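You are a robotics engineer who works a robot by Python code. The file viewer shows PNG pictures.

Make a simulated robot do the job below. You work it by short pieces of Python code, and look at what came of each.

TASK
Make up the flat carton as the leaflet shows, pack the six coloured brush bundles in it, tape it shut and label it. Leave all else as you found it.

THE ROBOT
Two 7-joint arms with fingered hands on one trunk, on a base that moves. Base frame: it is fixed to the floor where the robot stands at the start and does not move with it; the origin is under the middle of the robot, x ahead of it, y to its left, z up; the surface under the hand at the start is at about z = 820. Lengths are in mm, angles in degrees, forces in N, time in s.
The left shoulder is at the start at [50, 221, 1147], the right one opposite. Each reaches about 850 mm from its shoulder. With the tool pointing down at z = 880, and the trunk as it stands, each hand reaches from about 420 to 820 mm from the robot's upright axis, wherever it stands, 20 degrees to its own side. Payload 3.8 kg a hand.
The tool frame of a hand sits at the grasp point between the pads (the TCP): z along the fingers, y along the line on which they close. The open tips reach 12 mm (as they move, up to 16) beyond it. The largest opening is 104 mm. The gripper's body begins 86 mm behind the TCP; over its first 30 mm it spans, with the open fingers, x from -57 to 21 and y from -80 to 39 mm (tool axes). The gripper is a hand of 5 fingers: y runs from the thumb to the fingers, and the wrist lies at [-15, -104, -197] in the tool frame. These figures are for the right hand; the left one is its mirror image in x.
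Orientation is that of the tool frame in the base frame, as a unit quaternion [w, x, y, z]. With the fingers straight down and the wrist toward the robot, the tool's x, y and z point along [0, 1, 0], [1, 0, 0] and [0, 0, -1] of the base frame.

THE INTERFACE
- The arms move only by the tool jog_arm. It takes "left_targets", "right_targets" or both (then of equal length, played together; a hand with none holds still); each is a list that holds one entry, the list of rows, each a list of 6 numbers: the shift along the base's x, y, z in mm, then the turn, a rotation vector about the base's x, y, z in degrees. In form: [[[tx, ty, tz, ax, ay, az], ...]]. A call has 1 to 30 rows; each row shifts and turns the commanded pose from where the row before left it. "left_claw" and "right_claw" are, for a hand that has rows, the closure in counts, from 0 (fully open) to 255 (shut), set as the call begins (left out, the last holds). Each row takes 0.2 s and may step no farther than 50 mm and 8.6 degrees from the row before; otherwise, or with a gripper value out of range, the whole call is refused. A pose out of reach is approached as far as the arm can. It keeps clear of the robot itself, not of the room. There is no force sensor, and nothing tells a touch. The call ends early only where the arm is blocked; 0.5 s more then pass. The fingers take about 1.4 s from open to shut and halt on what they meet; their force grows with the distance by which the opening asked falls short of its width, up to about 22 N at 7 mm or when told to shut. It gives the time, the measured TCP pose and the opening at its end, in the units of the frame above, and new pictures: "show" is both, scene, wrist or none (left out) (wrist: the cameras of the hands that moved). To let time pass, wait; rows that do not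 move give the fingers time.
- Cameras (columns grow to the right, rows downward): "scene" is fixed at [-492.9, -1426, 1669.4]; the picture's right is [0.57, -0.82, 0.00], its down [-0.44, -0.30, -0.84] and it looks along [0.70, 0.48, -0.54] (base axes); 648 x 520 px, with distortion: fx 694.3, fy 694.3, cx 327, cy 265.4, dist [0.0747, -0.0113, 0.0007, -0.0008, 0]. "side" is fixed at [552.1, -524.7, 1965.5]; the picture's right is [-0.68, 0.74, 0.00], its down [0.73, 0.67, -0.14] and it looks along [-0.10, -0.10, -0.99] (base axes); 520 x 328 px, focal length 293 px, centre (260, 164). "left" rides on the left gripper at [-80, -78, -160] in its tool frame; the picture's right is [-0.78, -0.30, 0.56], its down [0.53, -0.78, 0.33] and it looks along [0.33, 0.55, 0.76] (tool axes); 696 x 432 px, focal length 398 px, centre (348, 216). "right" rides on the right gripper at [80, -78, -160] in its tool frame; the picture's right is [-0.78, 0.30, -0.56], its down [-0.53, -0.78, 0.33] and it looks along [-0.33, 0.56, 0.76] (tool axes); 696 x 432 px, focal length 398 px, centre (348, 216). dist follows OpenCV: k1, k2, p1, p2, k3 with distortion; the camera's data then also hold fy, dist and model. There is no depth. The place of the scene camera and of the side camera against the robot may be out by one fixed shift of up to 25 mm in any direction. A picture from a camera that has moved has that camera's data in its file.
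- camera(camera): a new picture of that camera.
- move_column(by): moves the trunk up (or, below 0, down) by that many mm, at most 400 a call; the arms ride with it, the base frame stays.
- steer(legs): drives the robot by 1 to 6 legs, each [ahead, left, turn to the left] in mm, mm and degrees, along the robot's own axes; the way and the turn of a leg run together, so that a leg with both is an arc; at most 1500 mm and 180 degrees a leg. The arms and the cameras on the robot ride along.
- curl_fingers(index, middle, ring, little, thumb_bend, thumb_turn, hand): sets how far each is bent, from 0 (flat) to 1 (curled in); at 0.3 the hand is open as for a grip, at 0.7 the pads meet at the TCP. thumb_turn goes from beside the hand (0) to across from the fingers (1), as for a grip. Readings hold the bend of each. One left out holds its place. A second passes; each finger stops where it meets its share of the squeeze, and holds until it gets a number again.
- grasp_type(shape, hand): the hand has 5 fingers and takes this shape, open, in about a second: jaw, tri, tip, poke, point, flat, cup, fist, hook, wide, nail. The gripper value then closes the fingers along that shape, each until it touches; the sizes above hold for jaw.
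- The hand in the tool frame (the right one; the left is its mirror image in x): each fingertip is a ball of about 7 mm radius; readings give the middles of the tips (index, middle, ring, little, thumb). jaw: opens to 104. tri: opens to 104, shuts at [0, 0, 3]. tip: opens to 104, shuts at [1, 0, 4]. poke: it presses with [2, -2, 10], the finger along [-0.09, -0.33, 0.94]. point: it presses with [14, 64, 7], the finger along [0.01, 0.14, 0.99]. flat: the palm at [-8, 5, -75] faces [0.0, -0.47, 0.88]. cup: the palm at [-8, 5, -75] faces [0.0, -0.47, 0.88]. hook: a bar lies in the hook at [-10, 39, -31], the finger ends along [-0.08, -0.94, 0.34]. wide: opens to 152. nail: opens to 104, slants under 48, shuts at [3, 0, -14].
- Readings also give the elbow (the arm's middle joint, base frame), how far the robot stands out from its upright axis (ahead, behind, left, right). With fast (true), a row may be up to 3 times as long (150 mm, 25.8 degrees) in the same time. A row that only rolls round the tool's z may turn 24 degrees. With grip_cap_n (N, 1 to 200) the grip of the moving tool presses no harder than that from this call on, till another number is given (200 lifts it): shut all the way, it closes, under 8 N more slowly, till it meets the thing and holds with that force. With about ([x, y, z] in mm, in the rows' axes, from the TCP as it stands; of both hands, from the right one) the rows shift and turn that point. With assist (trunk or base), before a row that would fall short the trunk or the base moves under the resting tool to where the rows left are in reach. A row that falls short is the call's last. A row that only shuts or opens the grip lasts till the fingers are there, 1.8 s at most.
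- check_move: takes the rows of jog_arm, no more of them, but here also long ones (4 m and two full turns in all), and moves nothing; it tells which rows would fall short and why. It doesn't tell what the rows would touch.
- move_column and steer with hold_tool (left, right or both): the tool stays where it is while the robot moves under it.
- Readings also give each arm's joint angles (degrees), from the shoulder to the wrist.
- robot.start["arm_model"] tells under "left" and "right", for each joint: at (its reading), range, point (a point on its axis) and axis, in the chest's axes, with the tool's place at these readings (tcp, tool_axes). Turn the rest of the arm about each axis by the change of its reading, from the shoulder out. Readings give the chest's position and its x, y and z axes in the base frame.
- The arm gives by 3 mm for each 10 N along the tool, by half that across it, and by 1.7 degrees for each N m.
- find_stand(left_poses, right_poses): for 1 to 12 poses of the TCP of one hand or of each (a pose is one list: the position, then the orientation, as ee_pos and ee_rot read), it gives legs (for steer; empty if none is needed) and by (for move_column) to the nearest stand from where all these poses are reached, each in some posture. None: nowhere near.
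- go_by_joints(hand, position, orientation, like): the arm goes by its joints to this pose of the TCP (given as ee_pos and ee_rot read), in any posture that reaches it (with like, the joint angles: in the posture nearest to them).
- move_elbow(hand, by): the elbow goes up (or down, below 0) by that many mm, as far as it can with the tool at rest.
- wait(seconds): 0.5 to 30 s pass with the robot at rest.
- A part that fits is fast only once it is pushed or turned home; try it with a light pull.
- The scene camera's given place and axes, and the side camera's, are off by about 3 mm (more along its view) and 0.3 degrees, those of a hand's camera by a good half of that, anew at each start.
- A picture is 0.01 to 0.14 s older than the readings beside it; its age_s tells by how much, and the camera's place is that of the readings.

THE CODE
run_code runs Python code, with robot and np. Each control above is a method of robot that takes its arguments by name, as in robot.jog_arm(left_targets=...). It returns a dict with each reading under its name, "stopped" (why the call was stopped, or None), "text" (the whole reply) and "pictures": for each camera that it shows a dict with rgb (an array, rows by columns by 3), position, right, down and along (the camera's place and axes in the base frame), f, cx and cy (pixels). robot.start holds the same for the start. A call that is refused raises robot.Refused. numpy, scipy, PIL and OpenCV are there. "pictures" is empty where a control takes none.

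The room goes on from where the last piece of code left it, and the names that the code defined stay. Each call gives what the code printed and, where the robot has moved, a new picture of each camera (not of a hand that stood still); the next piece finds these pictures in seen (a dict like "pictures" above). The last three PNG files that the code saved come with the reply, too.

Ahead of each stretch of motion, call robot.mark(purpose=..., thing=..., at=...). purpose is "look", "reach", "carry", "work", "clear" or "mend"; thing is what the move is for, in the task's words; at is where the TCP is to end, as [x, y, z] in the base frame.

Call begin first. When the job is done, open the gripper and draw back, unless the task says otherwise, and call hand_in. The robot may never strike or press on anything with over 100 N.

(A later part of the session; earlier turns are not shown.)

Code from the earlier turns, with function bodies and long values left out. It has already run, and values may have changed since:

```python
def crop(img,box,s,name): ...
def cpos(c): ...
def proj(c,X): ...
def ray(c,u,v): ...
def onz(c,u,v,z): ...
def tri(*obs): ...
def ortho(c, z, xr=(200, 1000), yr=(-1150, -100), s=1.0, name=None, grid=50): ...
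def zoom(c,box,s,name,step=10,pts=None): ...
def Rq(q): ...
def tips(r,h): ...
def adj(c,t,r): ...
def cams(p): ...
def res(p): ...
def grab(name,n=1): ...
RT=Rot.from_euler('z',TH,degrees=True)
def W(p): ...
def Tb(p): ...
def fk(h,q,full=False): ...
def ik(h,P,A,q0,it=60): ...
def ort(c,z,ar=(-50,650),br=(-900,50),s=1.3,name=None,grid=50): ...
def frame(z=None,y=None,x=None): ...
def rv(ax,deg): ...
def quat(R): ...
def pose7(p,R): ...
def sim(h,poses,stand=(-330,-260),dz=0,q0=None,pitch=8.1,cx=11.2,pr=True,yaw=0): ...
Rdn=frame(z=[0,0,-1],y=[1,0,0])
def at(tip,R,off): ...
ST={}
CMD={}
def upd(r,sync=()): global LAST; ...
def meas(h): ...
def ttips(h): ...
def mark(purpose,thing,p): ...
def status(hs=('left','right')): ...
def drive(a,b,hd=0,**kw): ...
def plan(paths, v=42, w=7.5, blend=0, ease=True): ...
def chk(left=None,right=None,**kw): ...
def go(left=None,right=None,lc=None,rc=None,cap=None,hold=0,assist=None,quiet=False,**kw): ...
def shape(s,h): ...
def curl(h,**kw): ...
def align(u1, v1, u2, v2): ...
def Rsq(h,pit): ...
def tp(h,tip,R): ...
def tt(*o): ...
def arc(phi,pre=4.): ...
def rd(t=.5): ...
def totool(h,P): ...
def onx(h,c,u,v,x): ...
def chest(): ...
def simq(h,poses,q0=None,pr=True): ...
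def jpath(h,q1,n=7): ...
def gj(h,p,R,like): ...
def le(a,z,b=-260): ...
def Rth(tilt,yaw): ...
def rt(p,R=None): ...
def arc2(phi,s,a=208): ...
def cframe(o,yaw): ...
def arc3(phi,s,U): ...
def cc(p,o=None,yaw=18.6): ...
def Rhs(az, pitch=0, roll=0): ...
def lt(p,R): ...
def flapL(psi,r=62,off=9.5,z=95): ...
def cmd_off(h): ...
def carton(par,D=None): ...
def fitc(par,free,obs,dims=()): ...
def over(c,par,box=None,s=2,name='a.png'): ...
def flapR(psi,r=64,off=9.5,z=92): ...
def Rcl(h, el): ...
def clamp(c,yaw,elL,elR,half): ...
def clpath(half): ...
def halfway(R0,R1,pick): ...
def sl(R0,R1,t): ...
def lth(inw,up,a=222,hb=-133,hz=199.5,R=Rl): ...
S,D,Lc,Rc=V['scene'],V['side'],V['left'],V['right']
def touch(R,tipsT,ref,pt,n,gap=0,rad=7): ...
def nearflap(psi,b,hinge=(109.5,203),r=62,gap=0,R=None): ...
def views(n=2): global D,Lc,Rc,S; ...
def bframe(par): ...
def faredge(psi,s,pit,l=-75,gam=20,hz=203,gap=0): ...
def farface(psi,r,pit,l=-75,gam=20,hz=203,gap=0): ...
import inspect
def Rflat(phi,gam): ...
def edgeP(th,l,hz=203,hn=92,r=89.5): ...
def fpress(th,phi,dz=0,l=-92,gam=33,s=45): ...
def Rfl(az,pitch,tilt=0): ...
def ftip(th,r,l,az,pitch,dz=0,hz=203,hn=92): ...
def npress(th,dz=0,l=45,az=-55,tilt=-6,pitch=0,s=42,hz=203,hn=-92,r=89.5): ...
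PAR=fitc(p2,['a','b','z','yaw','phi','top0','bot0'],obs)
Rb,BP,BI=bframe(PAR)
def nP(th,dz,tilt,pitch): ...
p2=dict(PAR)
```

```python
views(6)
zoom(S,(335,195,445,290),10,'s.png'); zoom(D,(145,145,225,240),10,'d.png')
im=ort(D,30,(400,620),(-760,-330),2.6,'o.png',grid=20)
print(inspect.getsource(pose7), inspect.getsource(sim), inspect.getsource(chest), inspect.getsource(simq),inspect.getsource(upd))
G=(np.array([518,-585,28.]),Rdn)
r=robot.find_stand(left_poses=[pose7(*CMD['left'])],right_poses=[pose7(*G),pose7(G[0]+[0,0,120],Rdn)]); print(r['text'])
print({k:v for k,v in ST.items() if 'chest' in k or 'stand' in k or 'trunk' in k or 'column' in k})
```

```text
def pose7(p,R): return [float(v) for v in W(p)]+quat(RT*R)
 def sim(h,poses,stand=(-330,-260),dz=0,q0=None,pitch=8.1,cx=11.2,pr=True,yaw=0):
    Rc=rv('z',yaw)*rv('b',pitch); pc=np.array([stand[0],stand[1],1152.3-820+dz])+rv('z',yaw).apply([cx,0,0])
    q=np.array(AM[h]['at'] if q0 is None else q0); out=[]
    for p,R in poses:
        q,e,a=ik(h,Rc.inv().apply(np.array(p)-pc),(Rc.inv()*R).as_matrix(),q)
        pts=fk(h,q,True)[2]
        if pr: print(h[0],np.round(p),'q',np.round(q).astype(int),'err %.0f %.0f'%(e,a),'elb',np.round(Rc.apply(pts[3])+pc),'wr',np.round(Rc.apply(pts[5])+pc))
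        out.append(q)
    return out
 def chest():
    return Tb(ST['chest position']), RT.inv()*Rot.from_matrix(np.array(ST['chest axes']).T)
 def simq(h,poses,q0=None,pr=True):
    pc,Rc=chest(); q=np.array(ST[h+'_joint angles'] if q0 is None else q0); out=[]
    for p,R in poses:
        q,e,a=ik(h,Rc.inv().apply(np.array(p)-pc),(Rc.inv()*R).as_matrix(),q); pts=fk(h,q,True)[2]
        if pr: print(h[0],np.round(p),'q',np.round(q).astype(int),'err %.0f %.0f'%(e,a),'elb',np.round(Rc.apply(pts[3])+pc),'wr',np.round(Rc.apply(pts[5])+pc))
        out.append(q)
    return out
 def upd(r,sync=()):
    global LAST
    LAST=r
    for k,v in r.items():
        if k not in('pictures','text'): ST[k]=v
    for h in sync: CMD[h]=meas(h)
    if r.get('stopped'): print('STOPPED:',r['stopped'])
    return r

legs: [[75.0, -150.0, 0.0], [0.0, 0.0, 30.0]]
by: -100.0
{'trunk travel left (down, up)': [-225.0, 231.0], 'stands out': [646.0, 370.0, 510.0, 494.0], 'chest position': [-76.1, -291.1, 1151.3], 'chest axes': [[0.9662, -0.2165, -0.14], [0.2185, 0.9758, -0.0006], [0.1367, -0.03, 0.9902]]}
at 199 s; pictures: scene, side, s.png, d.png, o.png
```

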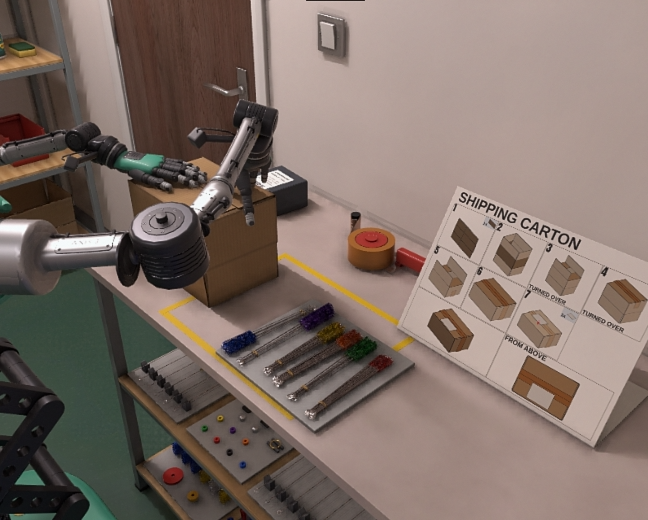

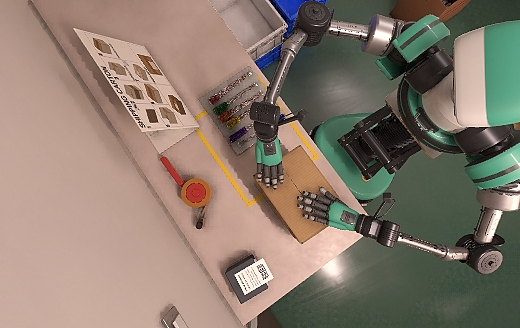

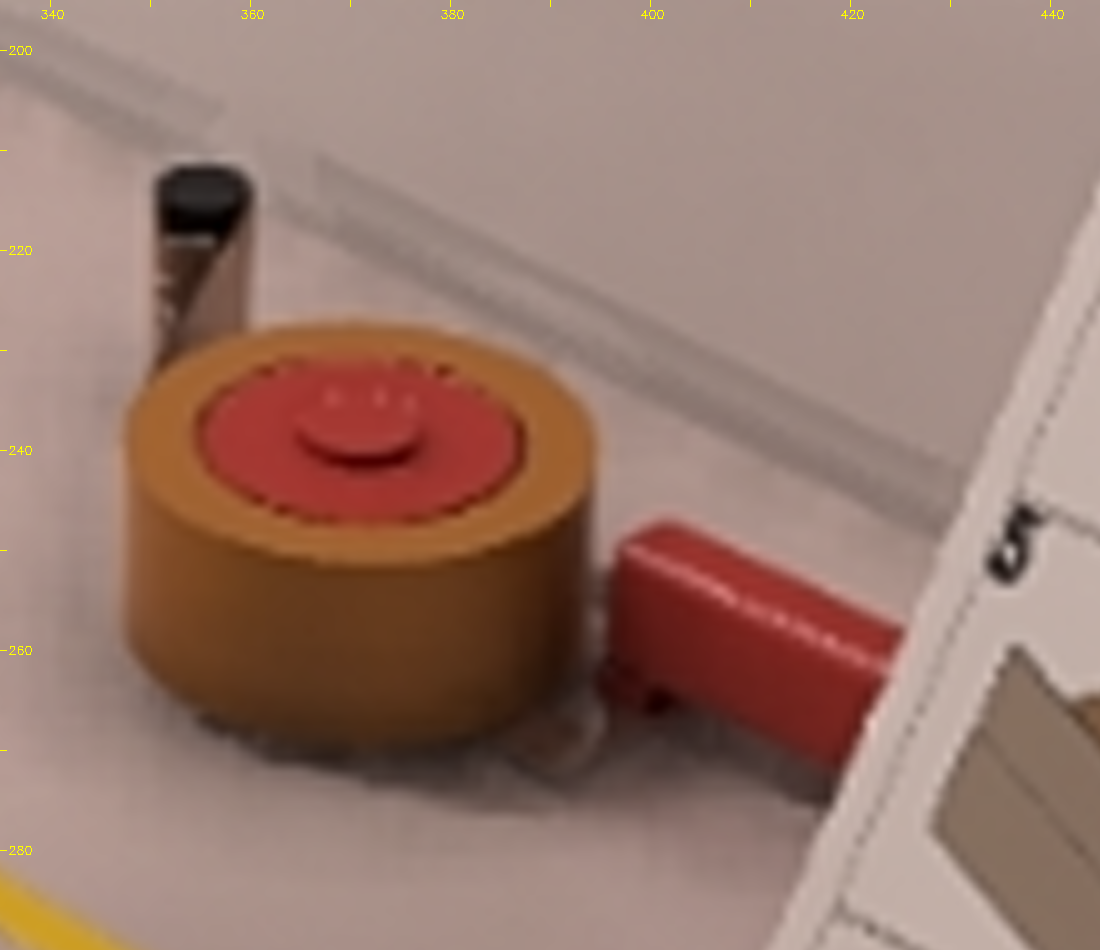

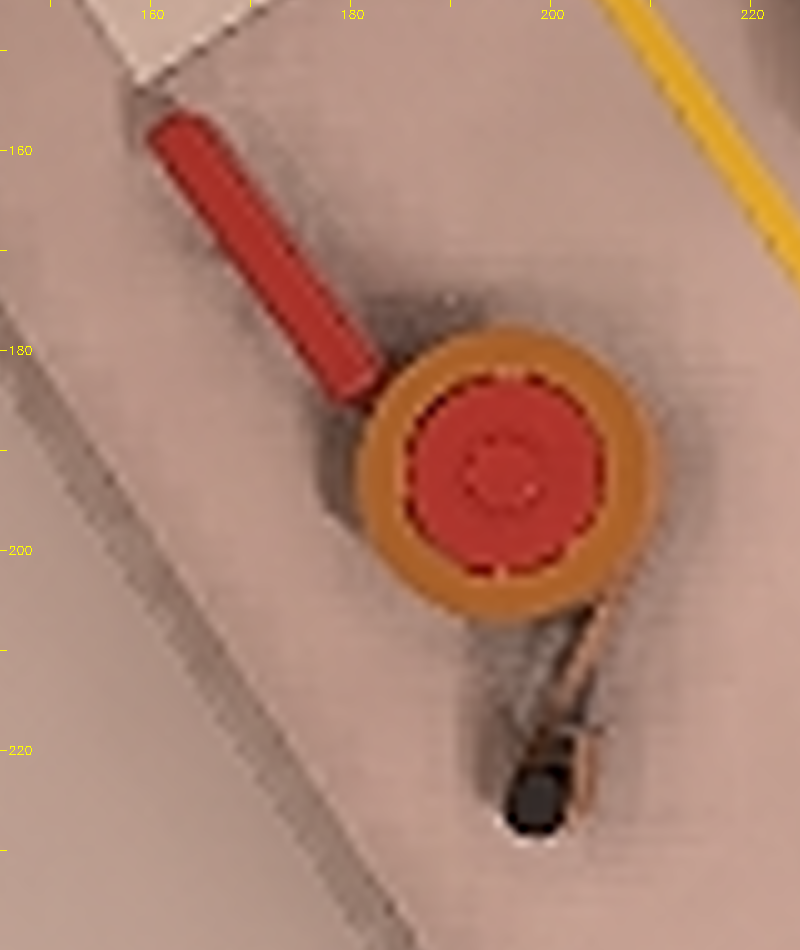

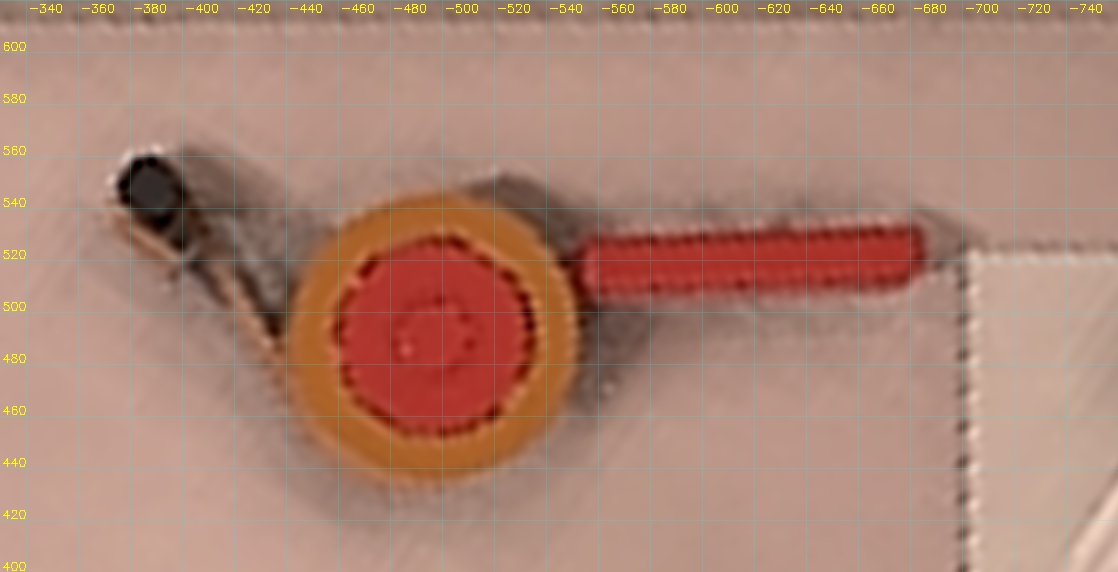

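```python
ort(D,-820+250,(-700,200),(-1100,300),.8,'o.png',grid=100)
zoom(S,(0,330,400,520),2.8,'s.png',step=20)
zoom(D,(220,0,480,240),4,'d.png')
chk(right=[(CMD['right'][0]+[0,-30,100],CMD['right'][1]),(G[0]+[0,0,150],Rdn),G])
for a in (518,):
  for R in (Rdn,rv('b',-15)*Rdn,rv('b',-28)*Rdn):
    r=robot.find_stand(right_poses=[pose7([a,-585,20],R)]); print(r['text'].replace('\n',' '))
```

```text
16 rows: right hand would fall short: row 8, 9, 10, 11, 12 (row 8: the arm is stretched; short by 25.0 mm and 4.0 degrees; no clear posture reaches the last pose from here; it does with the base 200.0 mm ahead and 0.0 to the left; with assist the robot looks for a place from which the rows are in reach)
right fingertips at the last pose, as now bent (base frame): [[791.0, -826.0, 869.0], [801.0, -851.0, 869.0], [786.0, -871.0, 872.0], [760.0, -887.0, 885.0], [641.0, -800.0, 848.0]]
legs: [[75.0, -150.0, 0.0], [0.0, 0.0, 30.0]] by: -200.0
legs: [[75.0, -75.0, 0.0], [0.0, 0.0, 15.0]] by: -200.0
legs: [[75.0, -75.0, 0.0]] by: -200.0
at 199 s; pictures: scene, side, o.png, s.png, d.png
```

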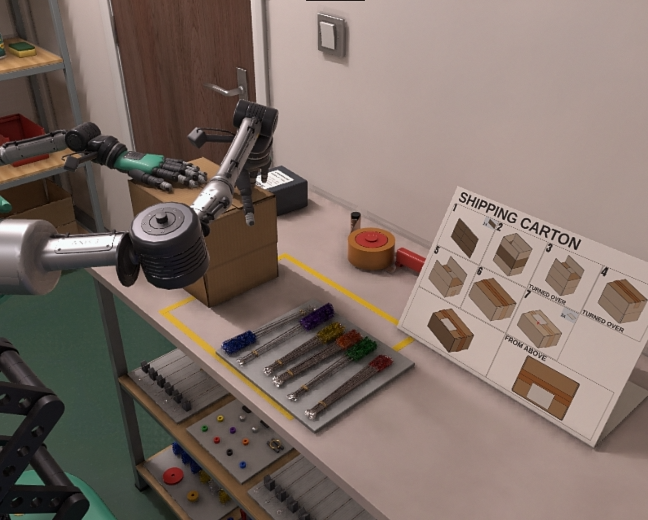

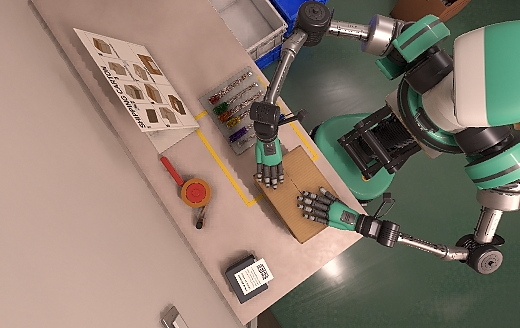

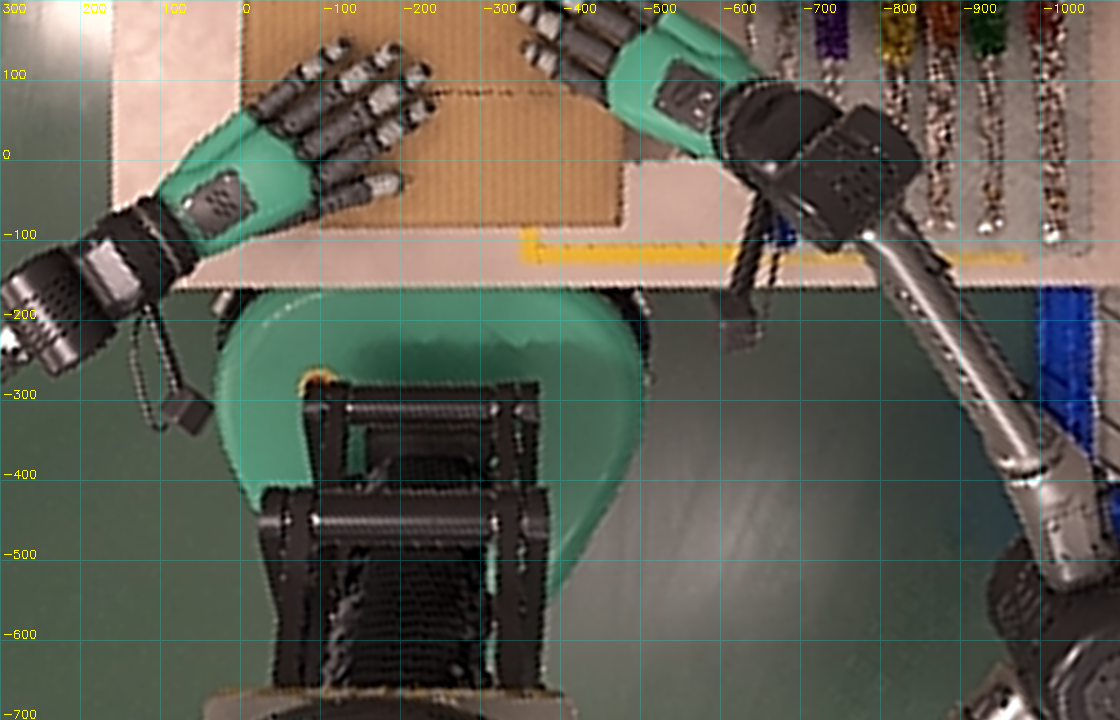

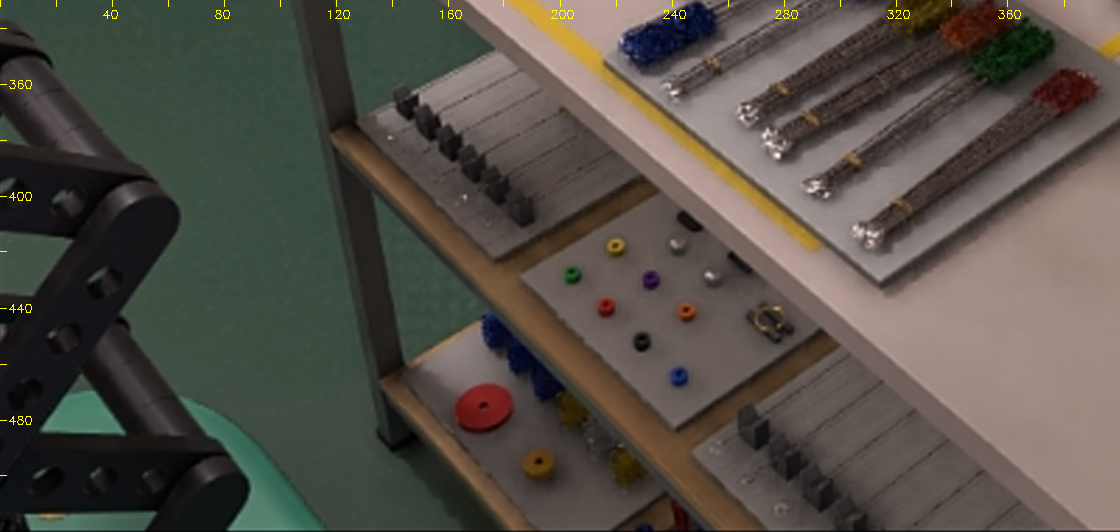

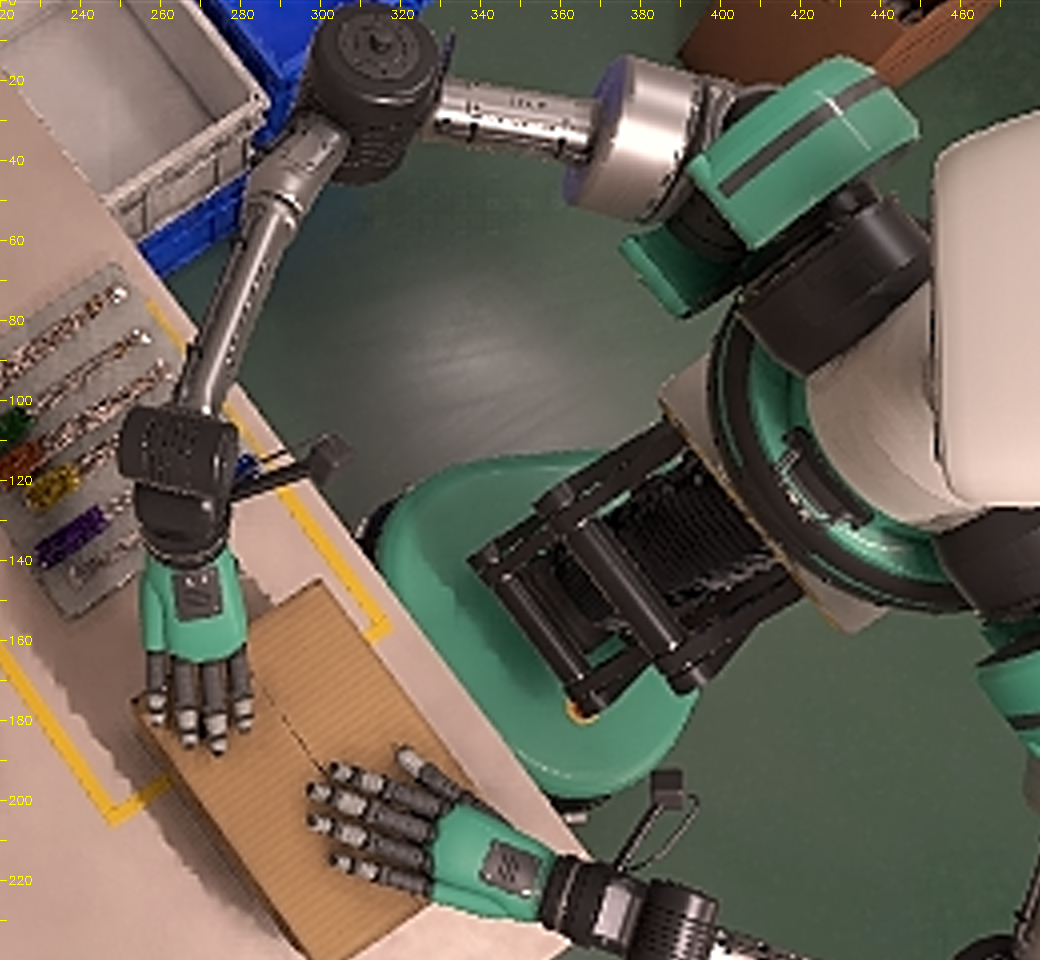

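```python
print('leg foot',Tb(onz(S,141,489,0)),'low shelf corner',[Tb(onz(S,137,464,z)).round() for z in(150,180,210)],'upper',[Tb(onz(S,119,378,z)).round() for z in(450,500,550)])
RG=rv('z',16)*Rdn; GP=np.array([518,-588,11.])
for st_,yw,dz in [((-300,-370),25,0),((-310,-380),30,0),((-300,-370),25,-100),((-275,-350),18,0),((-275,-350),18,-100)]:
    print(st_,yw,dz)
    sim('right',[(GP+[-100,0,250],RG),(GP+[0,0,80],RG),(GP,RG)],stand=st_,dz=dz,yaw=yw,q0=ST['right_joint angles'])
    sim('left',[CMD['left']],stand=st_,dz=dz,yaw=yw,q0=ST['left_joint angles'])
```

```text
leg foot [  37.   -28.8 -820. ] low shelf corner [array([  23.,  -71., -670.]), array([  12.,  -97., -640.]), array([   2., -124., -610.])] upper [array([  27.,  -53., -370.]), array([   5., -109., -320.]), array([ -17., -165., -270.])]
(-300, -370) 25 0
r [ 418. -588.  261.] q [102  77 -72  82  79 -75  14] err 0 0 elb [  42. -760.  342.] wr [ 322. -631.  458.]
r [ 518. -588.   91.] q [ 82  57 -67  49  79 -54  -2] err 0 0 elb [  97. -684.  288.] wr [ 422. -631.  288.]
r [ 518. -588.   11.] q [ 71  52 -60  42  77 -47  -7] err 0 0 elb [  97. -666.  251.] wr [ 422. -631.  208.]
l [ 147. -197.  142.] q [ 59  37 -51 105  95 -55 -35] err 0 0 elb [-230.   81.  186.] wr [ 62. -40. 277.]
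(-310, -380) 30 0
r [ 418. -588.  261.] q [101  83 -71  83  79 -75  14] err 0 0 elb [  43. -761.  339.] wr [ 322. -631.  458.]
r [ 518. -588.   91.] q [ 80  64 -67  51  81 -53  -1] err 0 0 elb [  98. -690.  292.] wr [ 422. -631.  288.]
r [ 518. -588.   11.] q [ 69  59 -60  45  79 -46  -5] err 0 0 elb [  99. -674.  256.] wr [ 422. -631.  208.]
l [ 147. -197.  142.] q [ 63  29 -53  96  97 -57 -40] err 0 0 elb [-240.   55.  187.] wr [ 62. -40. 277.]
(-300, -370) 25 -100
r [ 418. -588.  261.] q [117  68 -75  70  79 -87   9] err 0 0 elb [  64. -730.  279.] wr [ 322. -631.  458.]
r [ 518. -588.   91.] q [ 95  57 -69  47  78 -65  -2] err 0 0 elb [ 102. -680.  227.] wr [ 422. -631.  288.]
r [ 518. -588.   11.] q [ 83  57 -64  49  77 -57  -2] err 0 0 elb [  97. -684.  192.] wr [ 422. -631.  208.]
l [ 147. -197.  142.] q [ 70  35 -47 105  97 -63 -26] err 0 0 elb [-202.   85.  125.] wr [ 62. -40. 277.]
(-275, -350) 18 0
r [ 418. -588.  261.] q [102  71 -73  83  80 -74  14] err 0 0 elb [  41. -759.  344.] wr [ 322. -631.  458.]
r [ 518. -588.   91.] q [ 83  51 -68  49  77 -55  -2] err 0 0 elb [  97. -683.  285.] wr [ 422. -631.  288.]
r [ 518. -588.   11.] q [ 73  47 -61  43  75 -48  -7] err 0 0 elb [  97. -666.  248.] wr [ 422. -631.  208.]
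l [ 147. -197.  142.] q [ 52  50 -47 118  92 -49 -27] err 0 0 elb [-211.  124.  195.] wr [ 62. -40. 277.]
(-275, -350) 18 -100
r [ 418. -588.  261.] q [117  62 -76  71  82 -85   9] err 0 0 elb [  60. -732.  286.] wr [ 322. -631.  458.]
r [ 518. -588.   91.] q [ 95  51 -70  48  78 -65  -2] err 0 0 elb [ 102. -679.  227.] wr [ 422. -631.  288.]
r [ 518. -588.   11.] q [ 84  51 -65  50  76 -58  -2] err 0 0 elb [  97. -683.  189.] wr [ 422. -631.  208.]
l [ 147. -197.  142.] q [ 64  47 -42 118  96 -59 -17] err 0 0 elb [-179.  126.  126.] wr [ 62. -40. 277.]
at 199 s; pictures: none, as the robot has not moved
```

```python
mark('reach','tape gun',GP)
p,R=CMD['right']
w1=(p+[0,-5,35],R); w2=(np.array([265,-500,265.]),sl(R,RG,.7))
sim('right',[w2],stand=(-303,-368),yaw=25,q0=ST['right_joint angles'])
go(right=[w1,w2],blend=1)
shape('jaw','right')
HL=CMD['left']
drive(-303,-368,25,hold_tool='both')
status(); print(np.array([BI(p) for p in ttips('left')]).round())
```

```text
r [ 265. -500.  265.] q [102  87 -70 116  87 -81  23] err 0 0 elb [  -2. -791.  340.] wr [ 191. -557.  468.]
right p [ 266.4 -500.6  268.1] dev [ 1.4 -0.6  3.1] [ 0.2 -0.2  0. ] w 138.7 q [111  49 -85  73  97 -73  -7] elb [-106. -661.  376.]
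right jaw [0.29, 0.29, 0.25, 0.29, 0.33, 1.0] [[5.4, 62.2, 0.8], [-11.1, 60.5, 3.6], [-28.1, 67.2, -3.4], [-44.0, 59.5, -19.3], [0.0, -59.0, 1.8]]
stand [-300.1 -370.4] 25.1
left p [ 150.2 -200.9  146.7] dev [0. 0. 0.] [0. 0. 0.] w 0.0 q [ 58  35 -49 104  94 -55 -35] elb [-227.   73.  184.]
right p [ 266.5 -500.9  266.9] dev [0. 0. 0.] [0. 0. 0.] w 96.0 q [113  87 -81 114  88 -81  22] elb [  -4. -795.  346.]
[[ -8.   4. 211.]
 [ 17.   8. 210.]
 [ 30.  28. 211.]
 [ 35.  60. 213.]
 [-57.  26. 213.]]
at 207 s; pictures: scene, right, left, side
```

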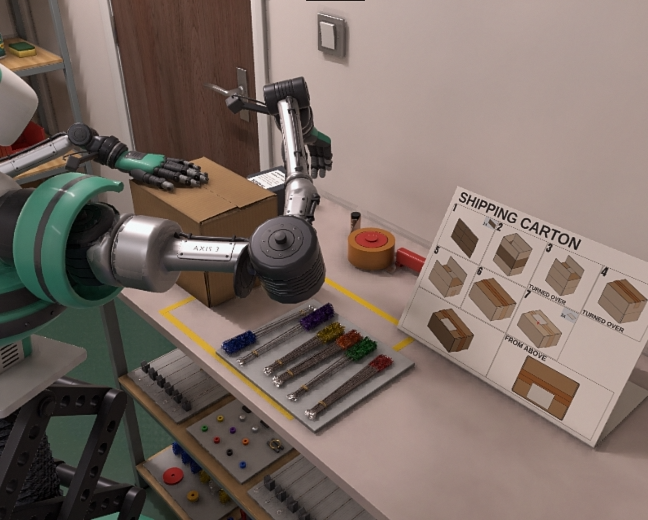

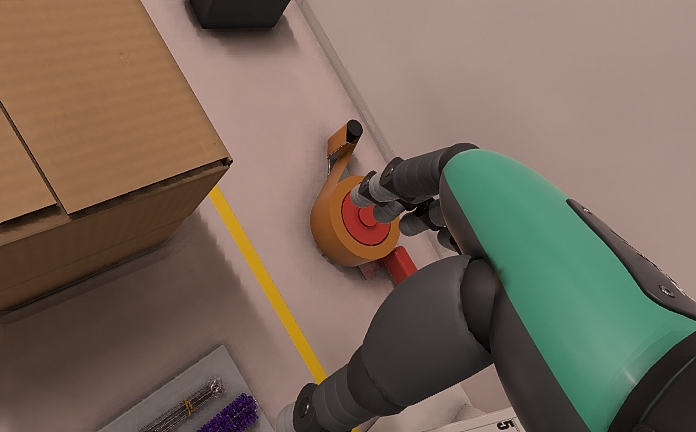

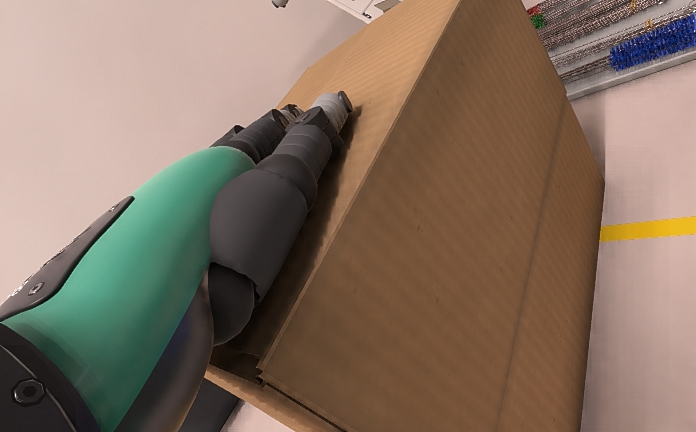

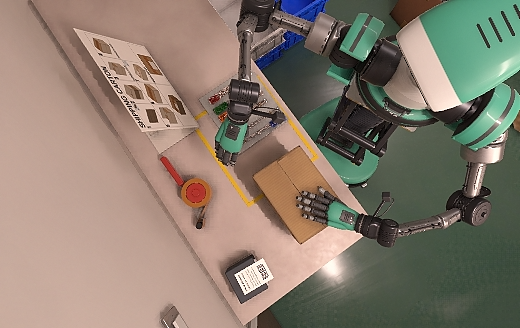

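```python
RgA=grab('right',4)
go(right=[(np.array([440,-575,170.]),RG),(np.array([512,-588,85.]),RG)],blend=2,rc=60)
views(5); RgB=Rc
zoom(RgA,(290,100,440,300),6,'a.png'); zoom(RgB,(0,0,696,432),2,'r.png',step=20)
print(ST['right_bend'],ST['right_fingertips'])
```

```text
right p [ 511.5 -589.8   84.5] dev [-0.5 -1.8 -0.5] [ 0.1 -0.1  0. ] w 78.9 q [ 92  59 -88  50  91 -48  -1] elb [  94. -690.  310.]
[0.39, 0.39, 0.39, 0.4, 0.41, 0.99] [[6.3, 47.4, 3.8], [-11.4, 46.1, 4.9], [-27.1, 46.6, 0.1], [-42.2, 49.3, -15.0], [0.0, -48.2, 2.8]]
at 212 s; pictures: scene, right, left, side, a.png, r.png
```

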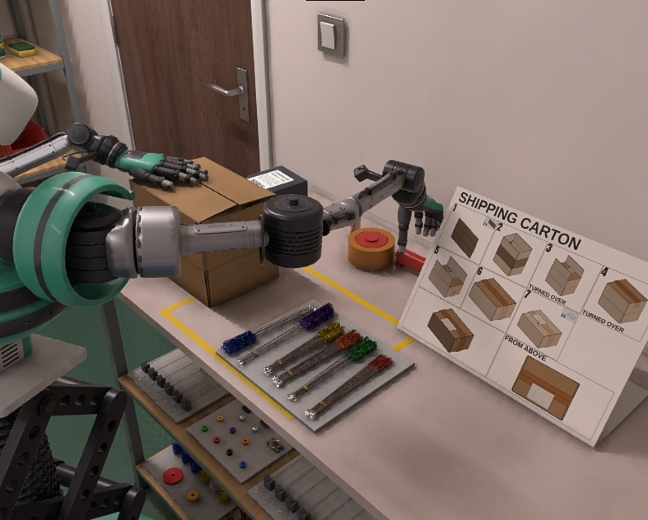

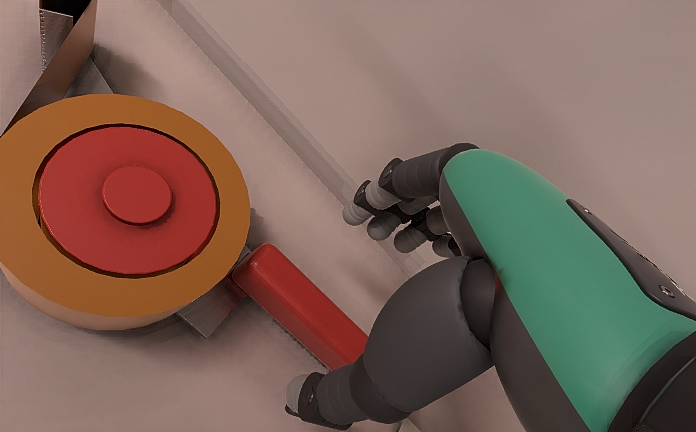

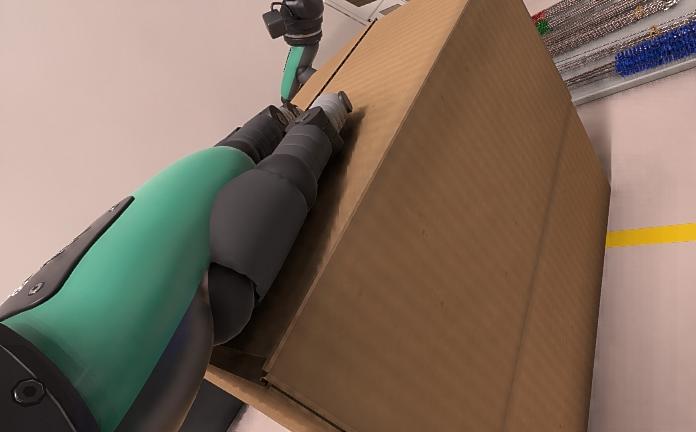

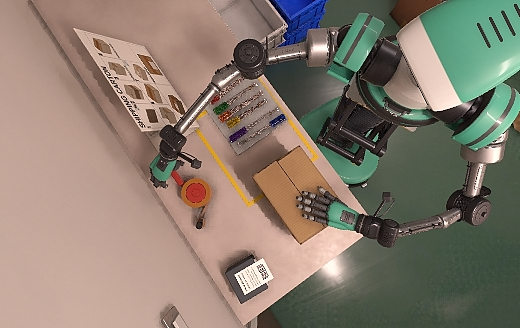

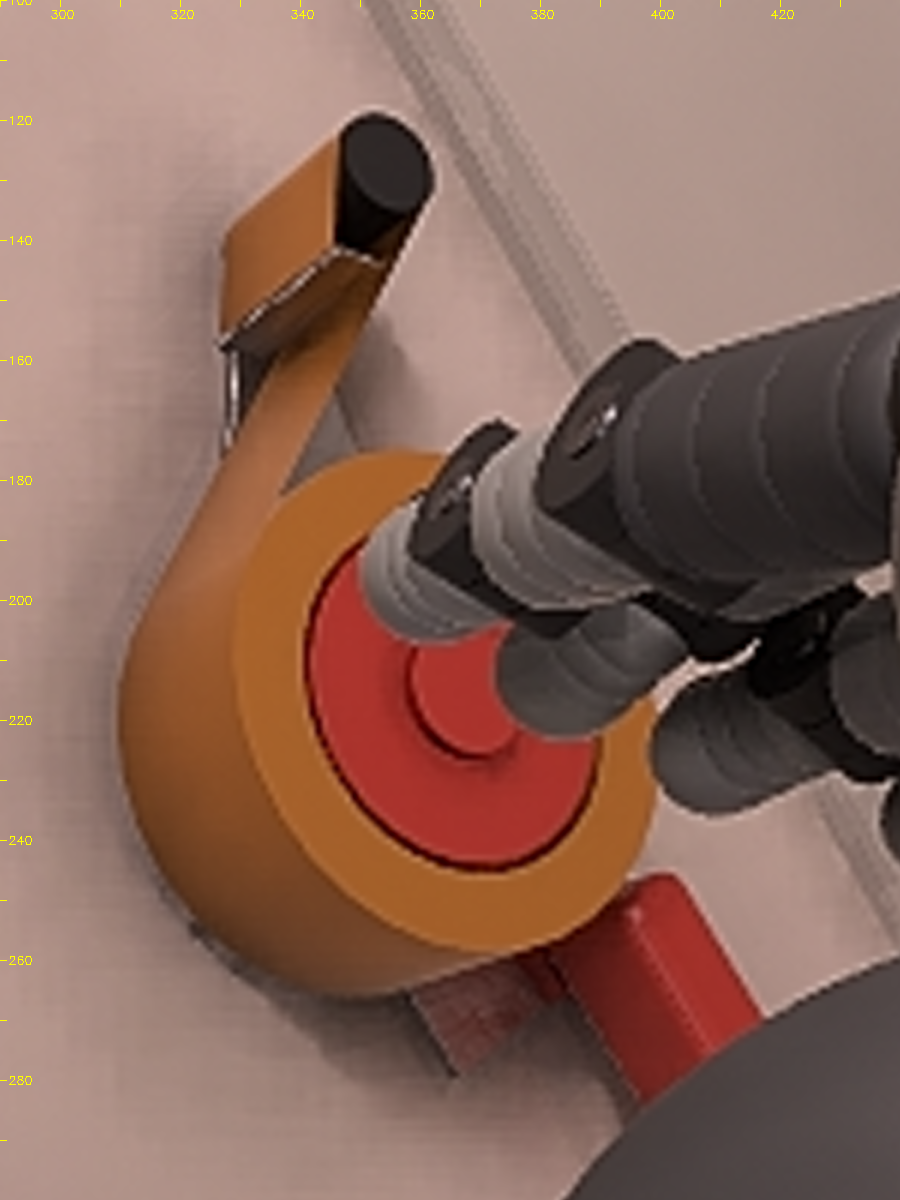

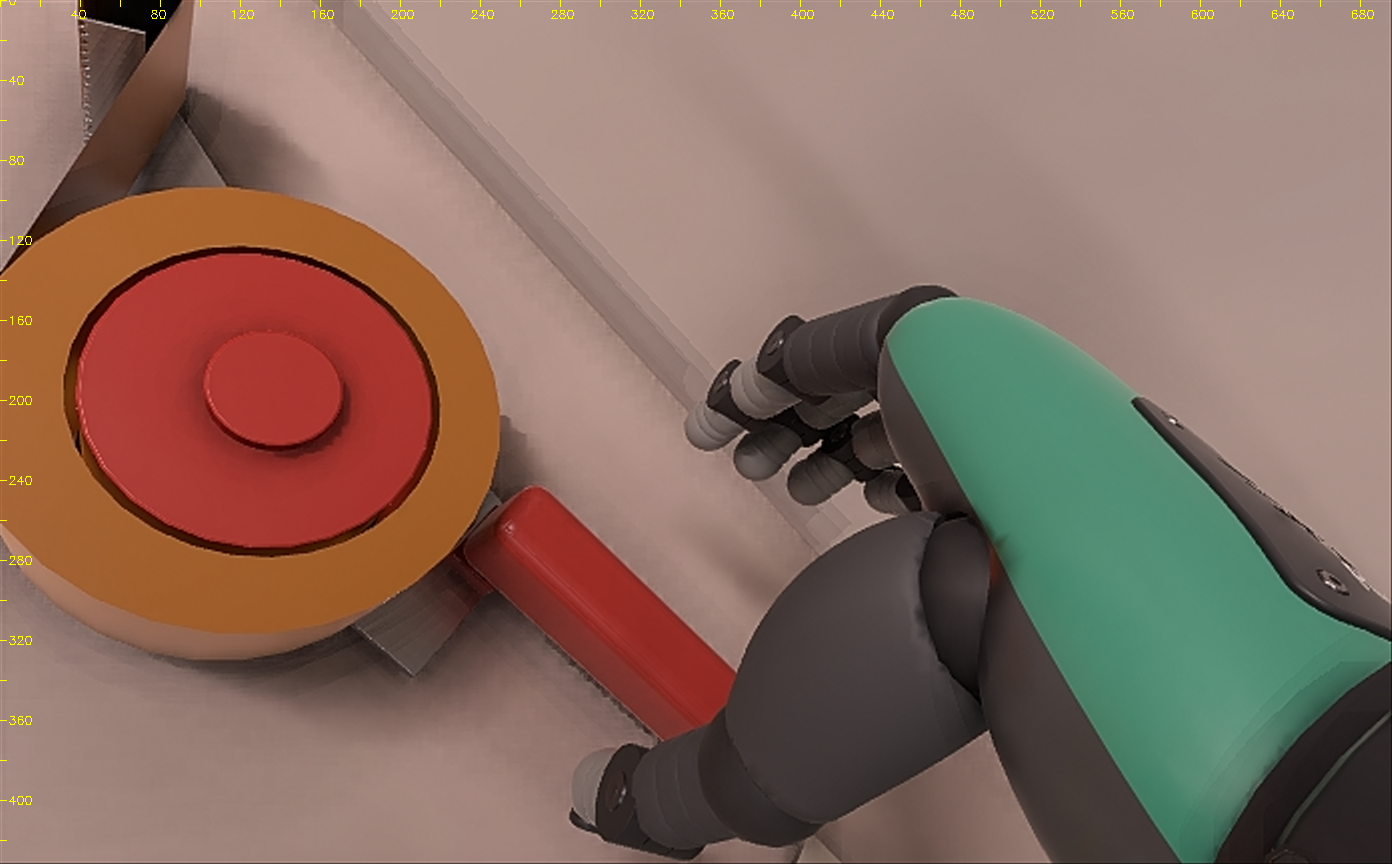

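```python
zoom(RgB,(170,220,390,400),5,'r.png'); zoom(RgB,(0,0,140,140),6,'b.png')
for n,a_,b_ in [('blade tip top',(346,141.5),(40,8)),('blade root',(354,143.5),(72,16)),('blade tip bot',(326.5,157.5),(44,70)),('plate',(366,279.5),(207,337.5)),('hl',(396,252),(254,264)),('neck',(383,266.5),(240,298))]:
    print(n,end=' '); tt((RgA,*a_),(RgB,*b_))
print('roller'); tt((RgA,354.5,128.5),(D,198.6,225.2),(S,355.3,214))
print('knob'); tt((RgB,137,194),(S,371,237.5),(D,195.3,192.3))
for z in(50,53,56): print(z,Tb(onz(RgA,354.5,128.5,820+z)),Tb(onz(RgB,137,194,820+z+6)))
```

```text
blade tip top [ 516.1 -399.    55.1] [0.3, 0.3]
blade root [ 526.8 -405.6   54.1] [1.0, 1.0]
blade tip bot [ 516.3 -399.2    6.3] [0.7, 0.7]
plate [ 473.7 -568.7    4.1] [0.4, 0.4]
hl [ 505.6 -554.4   46.9] [0.7, 0.7]
neck [ 497.6 -565.3   19.2] [0.4, 0.4]
roller
[ 541.6 -386.4   54.8] [0.9, 0.7, 1.0]
knob
[ 485.3 -492.8   56.7] [1.1, 0.8, 1.0]
50 [ 546.2 -386.3   50. ] [ 484.8 -493.5   56. ]
53 [ 543.2 -387.    53. ] [ 483.7 -494.2   59. ]
56 [ 540.2 -387.6   56. ] [ 482.5 -494.8   62. ]
at 212 s; pictures: r.png, b.png
```

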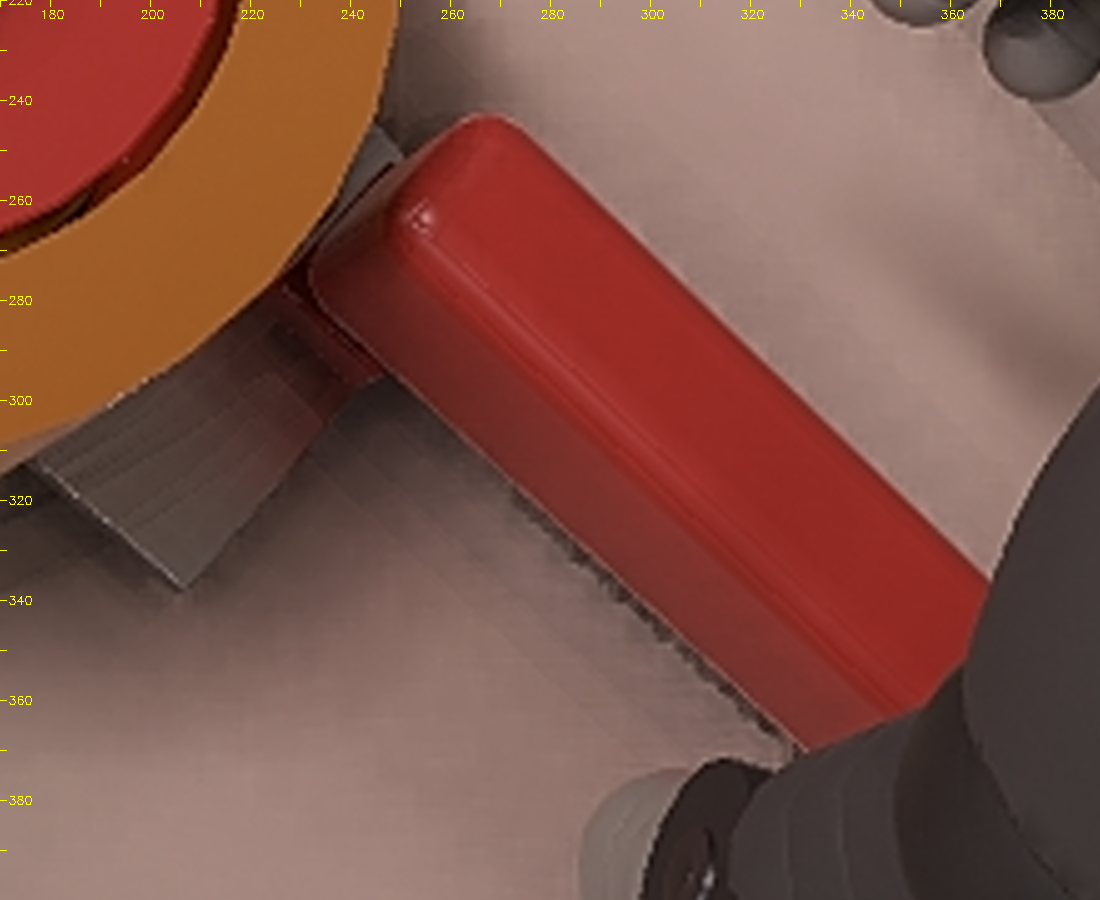

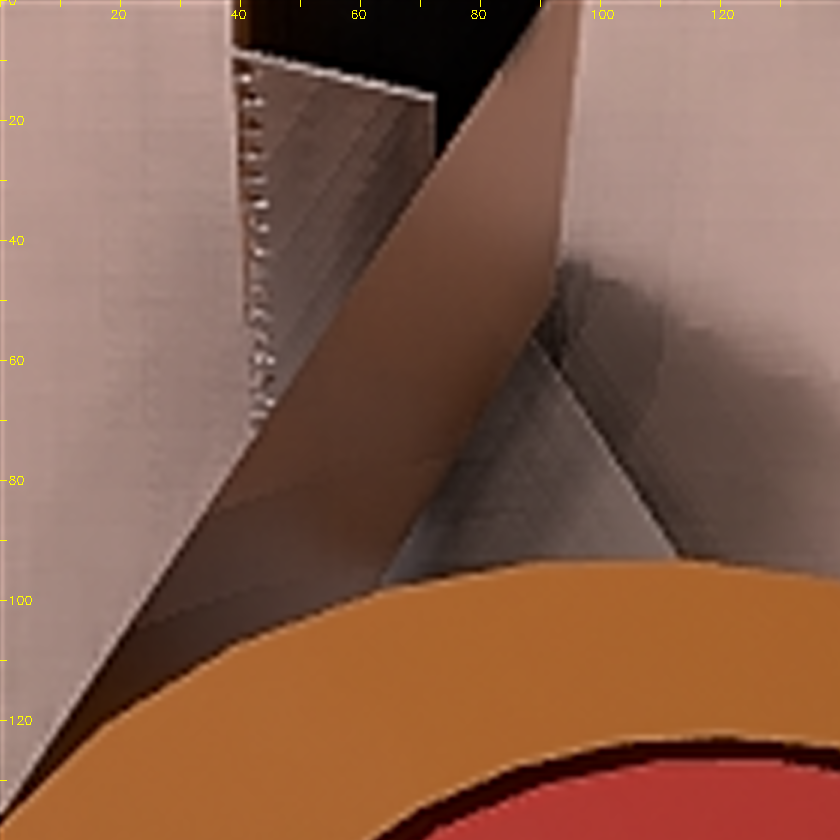

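```python
def sil_plane(c,p1,p2):
    o=Tb(cpos(c)); d1=RT.inv().apply(ray(c,*p1)); d2=RT.inv().apply(ray(c,*p2)); n=np.cross(d1,d2); n/=np.linalg.norm(n); return o,n
for c,p1,p2,nm in [(RgB,(277,247),(367,335),'B far'),(RgB,(237,285),(331,370),'B near'),(RgA,(404,248),(417,269.5),'A far'),(RgA,(385,266),(396,283),'A near'),(RgB,(256,267),(350,361),'B hl')]:
    o,n=sil_plane(c,p1,p2)
    print(nm,n.round(2),[(b,[round(float(o[0]-(n[1]*(b-o[1])+n[2]*(z-o[2]))/n[0]),1) for z in(14,18,43,47)]) for b in(-570,-620)])
print(np.degrees(np.arctan2(4,130)))
```

```text
B far [-0.9 -0.  -0.5] [(-570, [540.7, 538.5, 524.8, 522.6]), (-620, [542.2, 540.0, 526.3, 524.1])]
B near [-0.9 -0.  -0.4] [(-570, [504.2, 502.6, 493.0, 491.4]), (-620, [506.3, 504.8, 495.1, 493.6])]
A far [-0.7 -0.  -0.7] [(-570, [552.1, 548.5, 525.6, 522.0]), (-620, [554.3, 550.7, 527.8, 524.2])]
A near [-0.8 -0.1 -0.6] [(-570, [505.5, 502.3, 482.5, 479.3]), (-620, [509.3, 506.2, 486.4, 483.2])]
B hl [-0.9 -0.  -0.4] [(-570, [520.3, 518.5, 506.9, 505.0]), (-620, [520.5, 518.7, 507.1, 505.2])]
1.7623910236605125
at 212 s; pictures: none, as the robot has not moved
```

```python
RG=rv('z',22)*Rdn; GP=np.array([507.5,-578.5,32.])
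mark('reach','tape gun',GP)
chk(right=[(GP,RG)])
go(right=[(GP+[0,0,22],RG),(GP,RG)],v=25)
go(right=[(GP,RG)],rc=255,hold=5)
print(ST['right_bend'],ST['right_fingertips']); print(ttips('right').round(1))
views(4); RgC=Rc
zoom(Rc,(0,0,696,432),2,'r.png',step=20); zoom(S,(330,170,470,300),7,'s.png')
```

```text
2 rows: every row is in reach
right fingertips at the last pose, as now bent (base frame): [[734.0, -799.0, 848.0], [737.0, -816.0, 848.0], [740.0, -831.0, 852.0], [744.0, -846.0, 867.0], [642.0, -821.0, 849.0]]
right p [ 508.5 -581.2   32.2] dev [ 1.  -2.7  0.2] [ 0.  0. -0.] w 78.9 q [ 84  56 -85  44  97 -44 -13] elb [  98. -679.  285.]
right p [ 508.3 -581.1   31.7] dev [ 0.8 -2.6 -0.3] [ 0.2 -0.1 -0.2] w 25.1 q [ 84  56 -85  45  97 -43 -13] elb [  95. -681.  291.]
[0.58, 0.62, 0.66, 0.45, 0.63, 1.0] [[5.9, 24.0, 3.4], [-11.2, 18.2, 3.5], [-26.9, 14.4, -0.7], [-43.6, 40.5, -11.9], [0.4, -11.9, 1.6]]
[[ 528.4 -566.7   28.4]
 [ 529.3 -584.7   28.2]
 [ 531.6 -600.7   32.4]
 [ 562.  -606.6   43.6]
 [ 497.1 -585.1   30.1]]
at 218 s; pictures: scene, right, side, r.png, s.png
```

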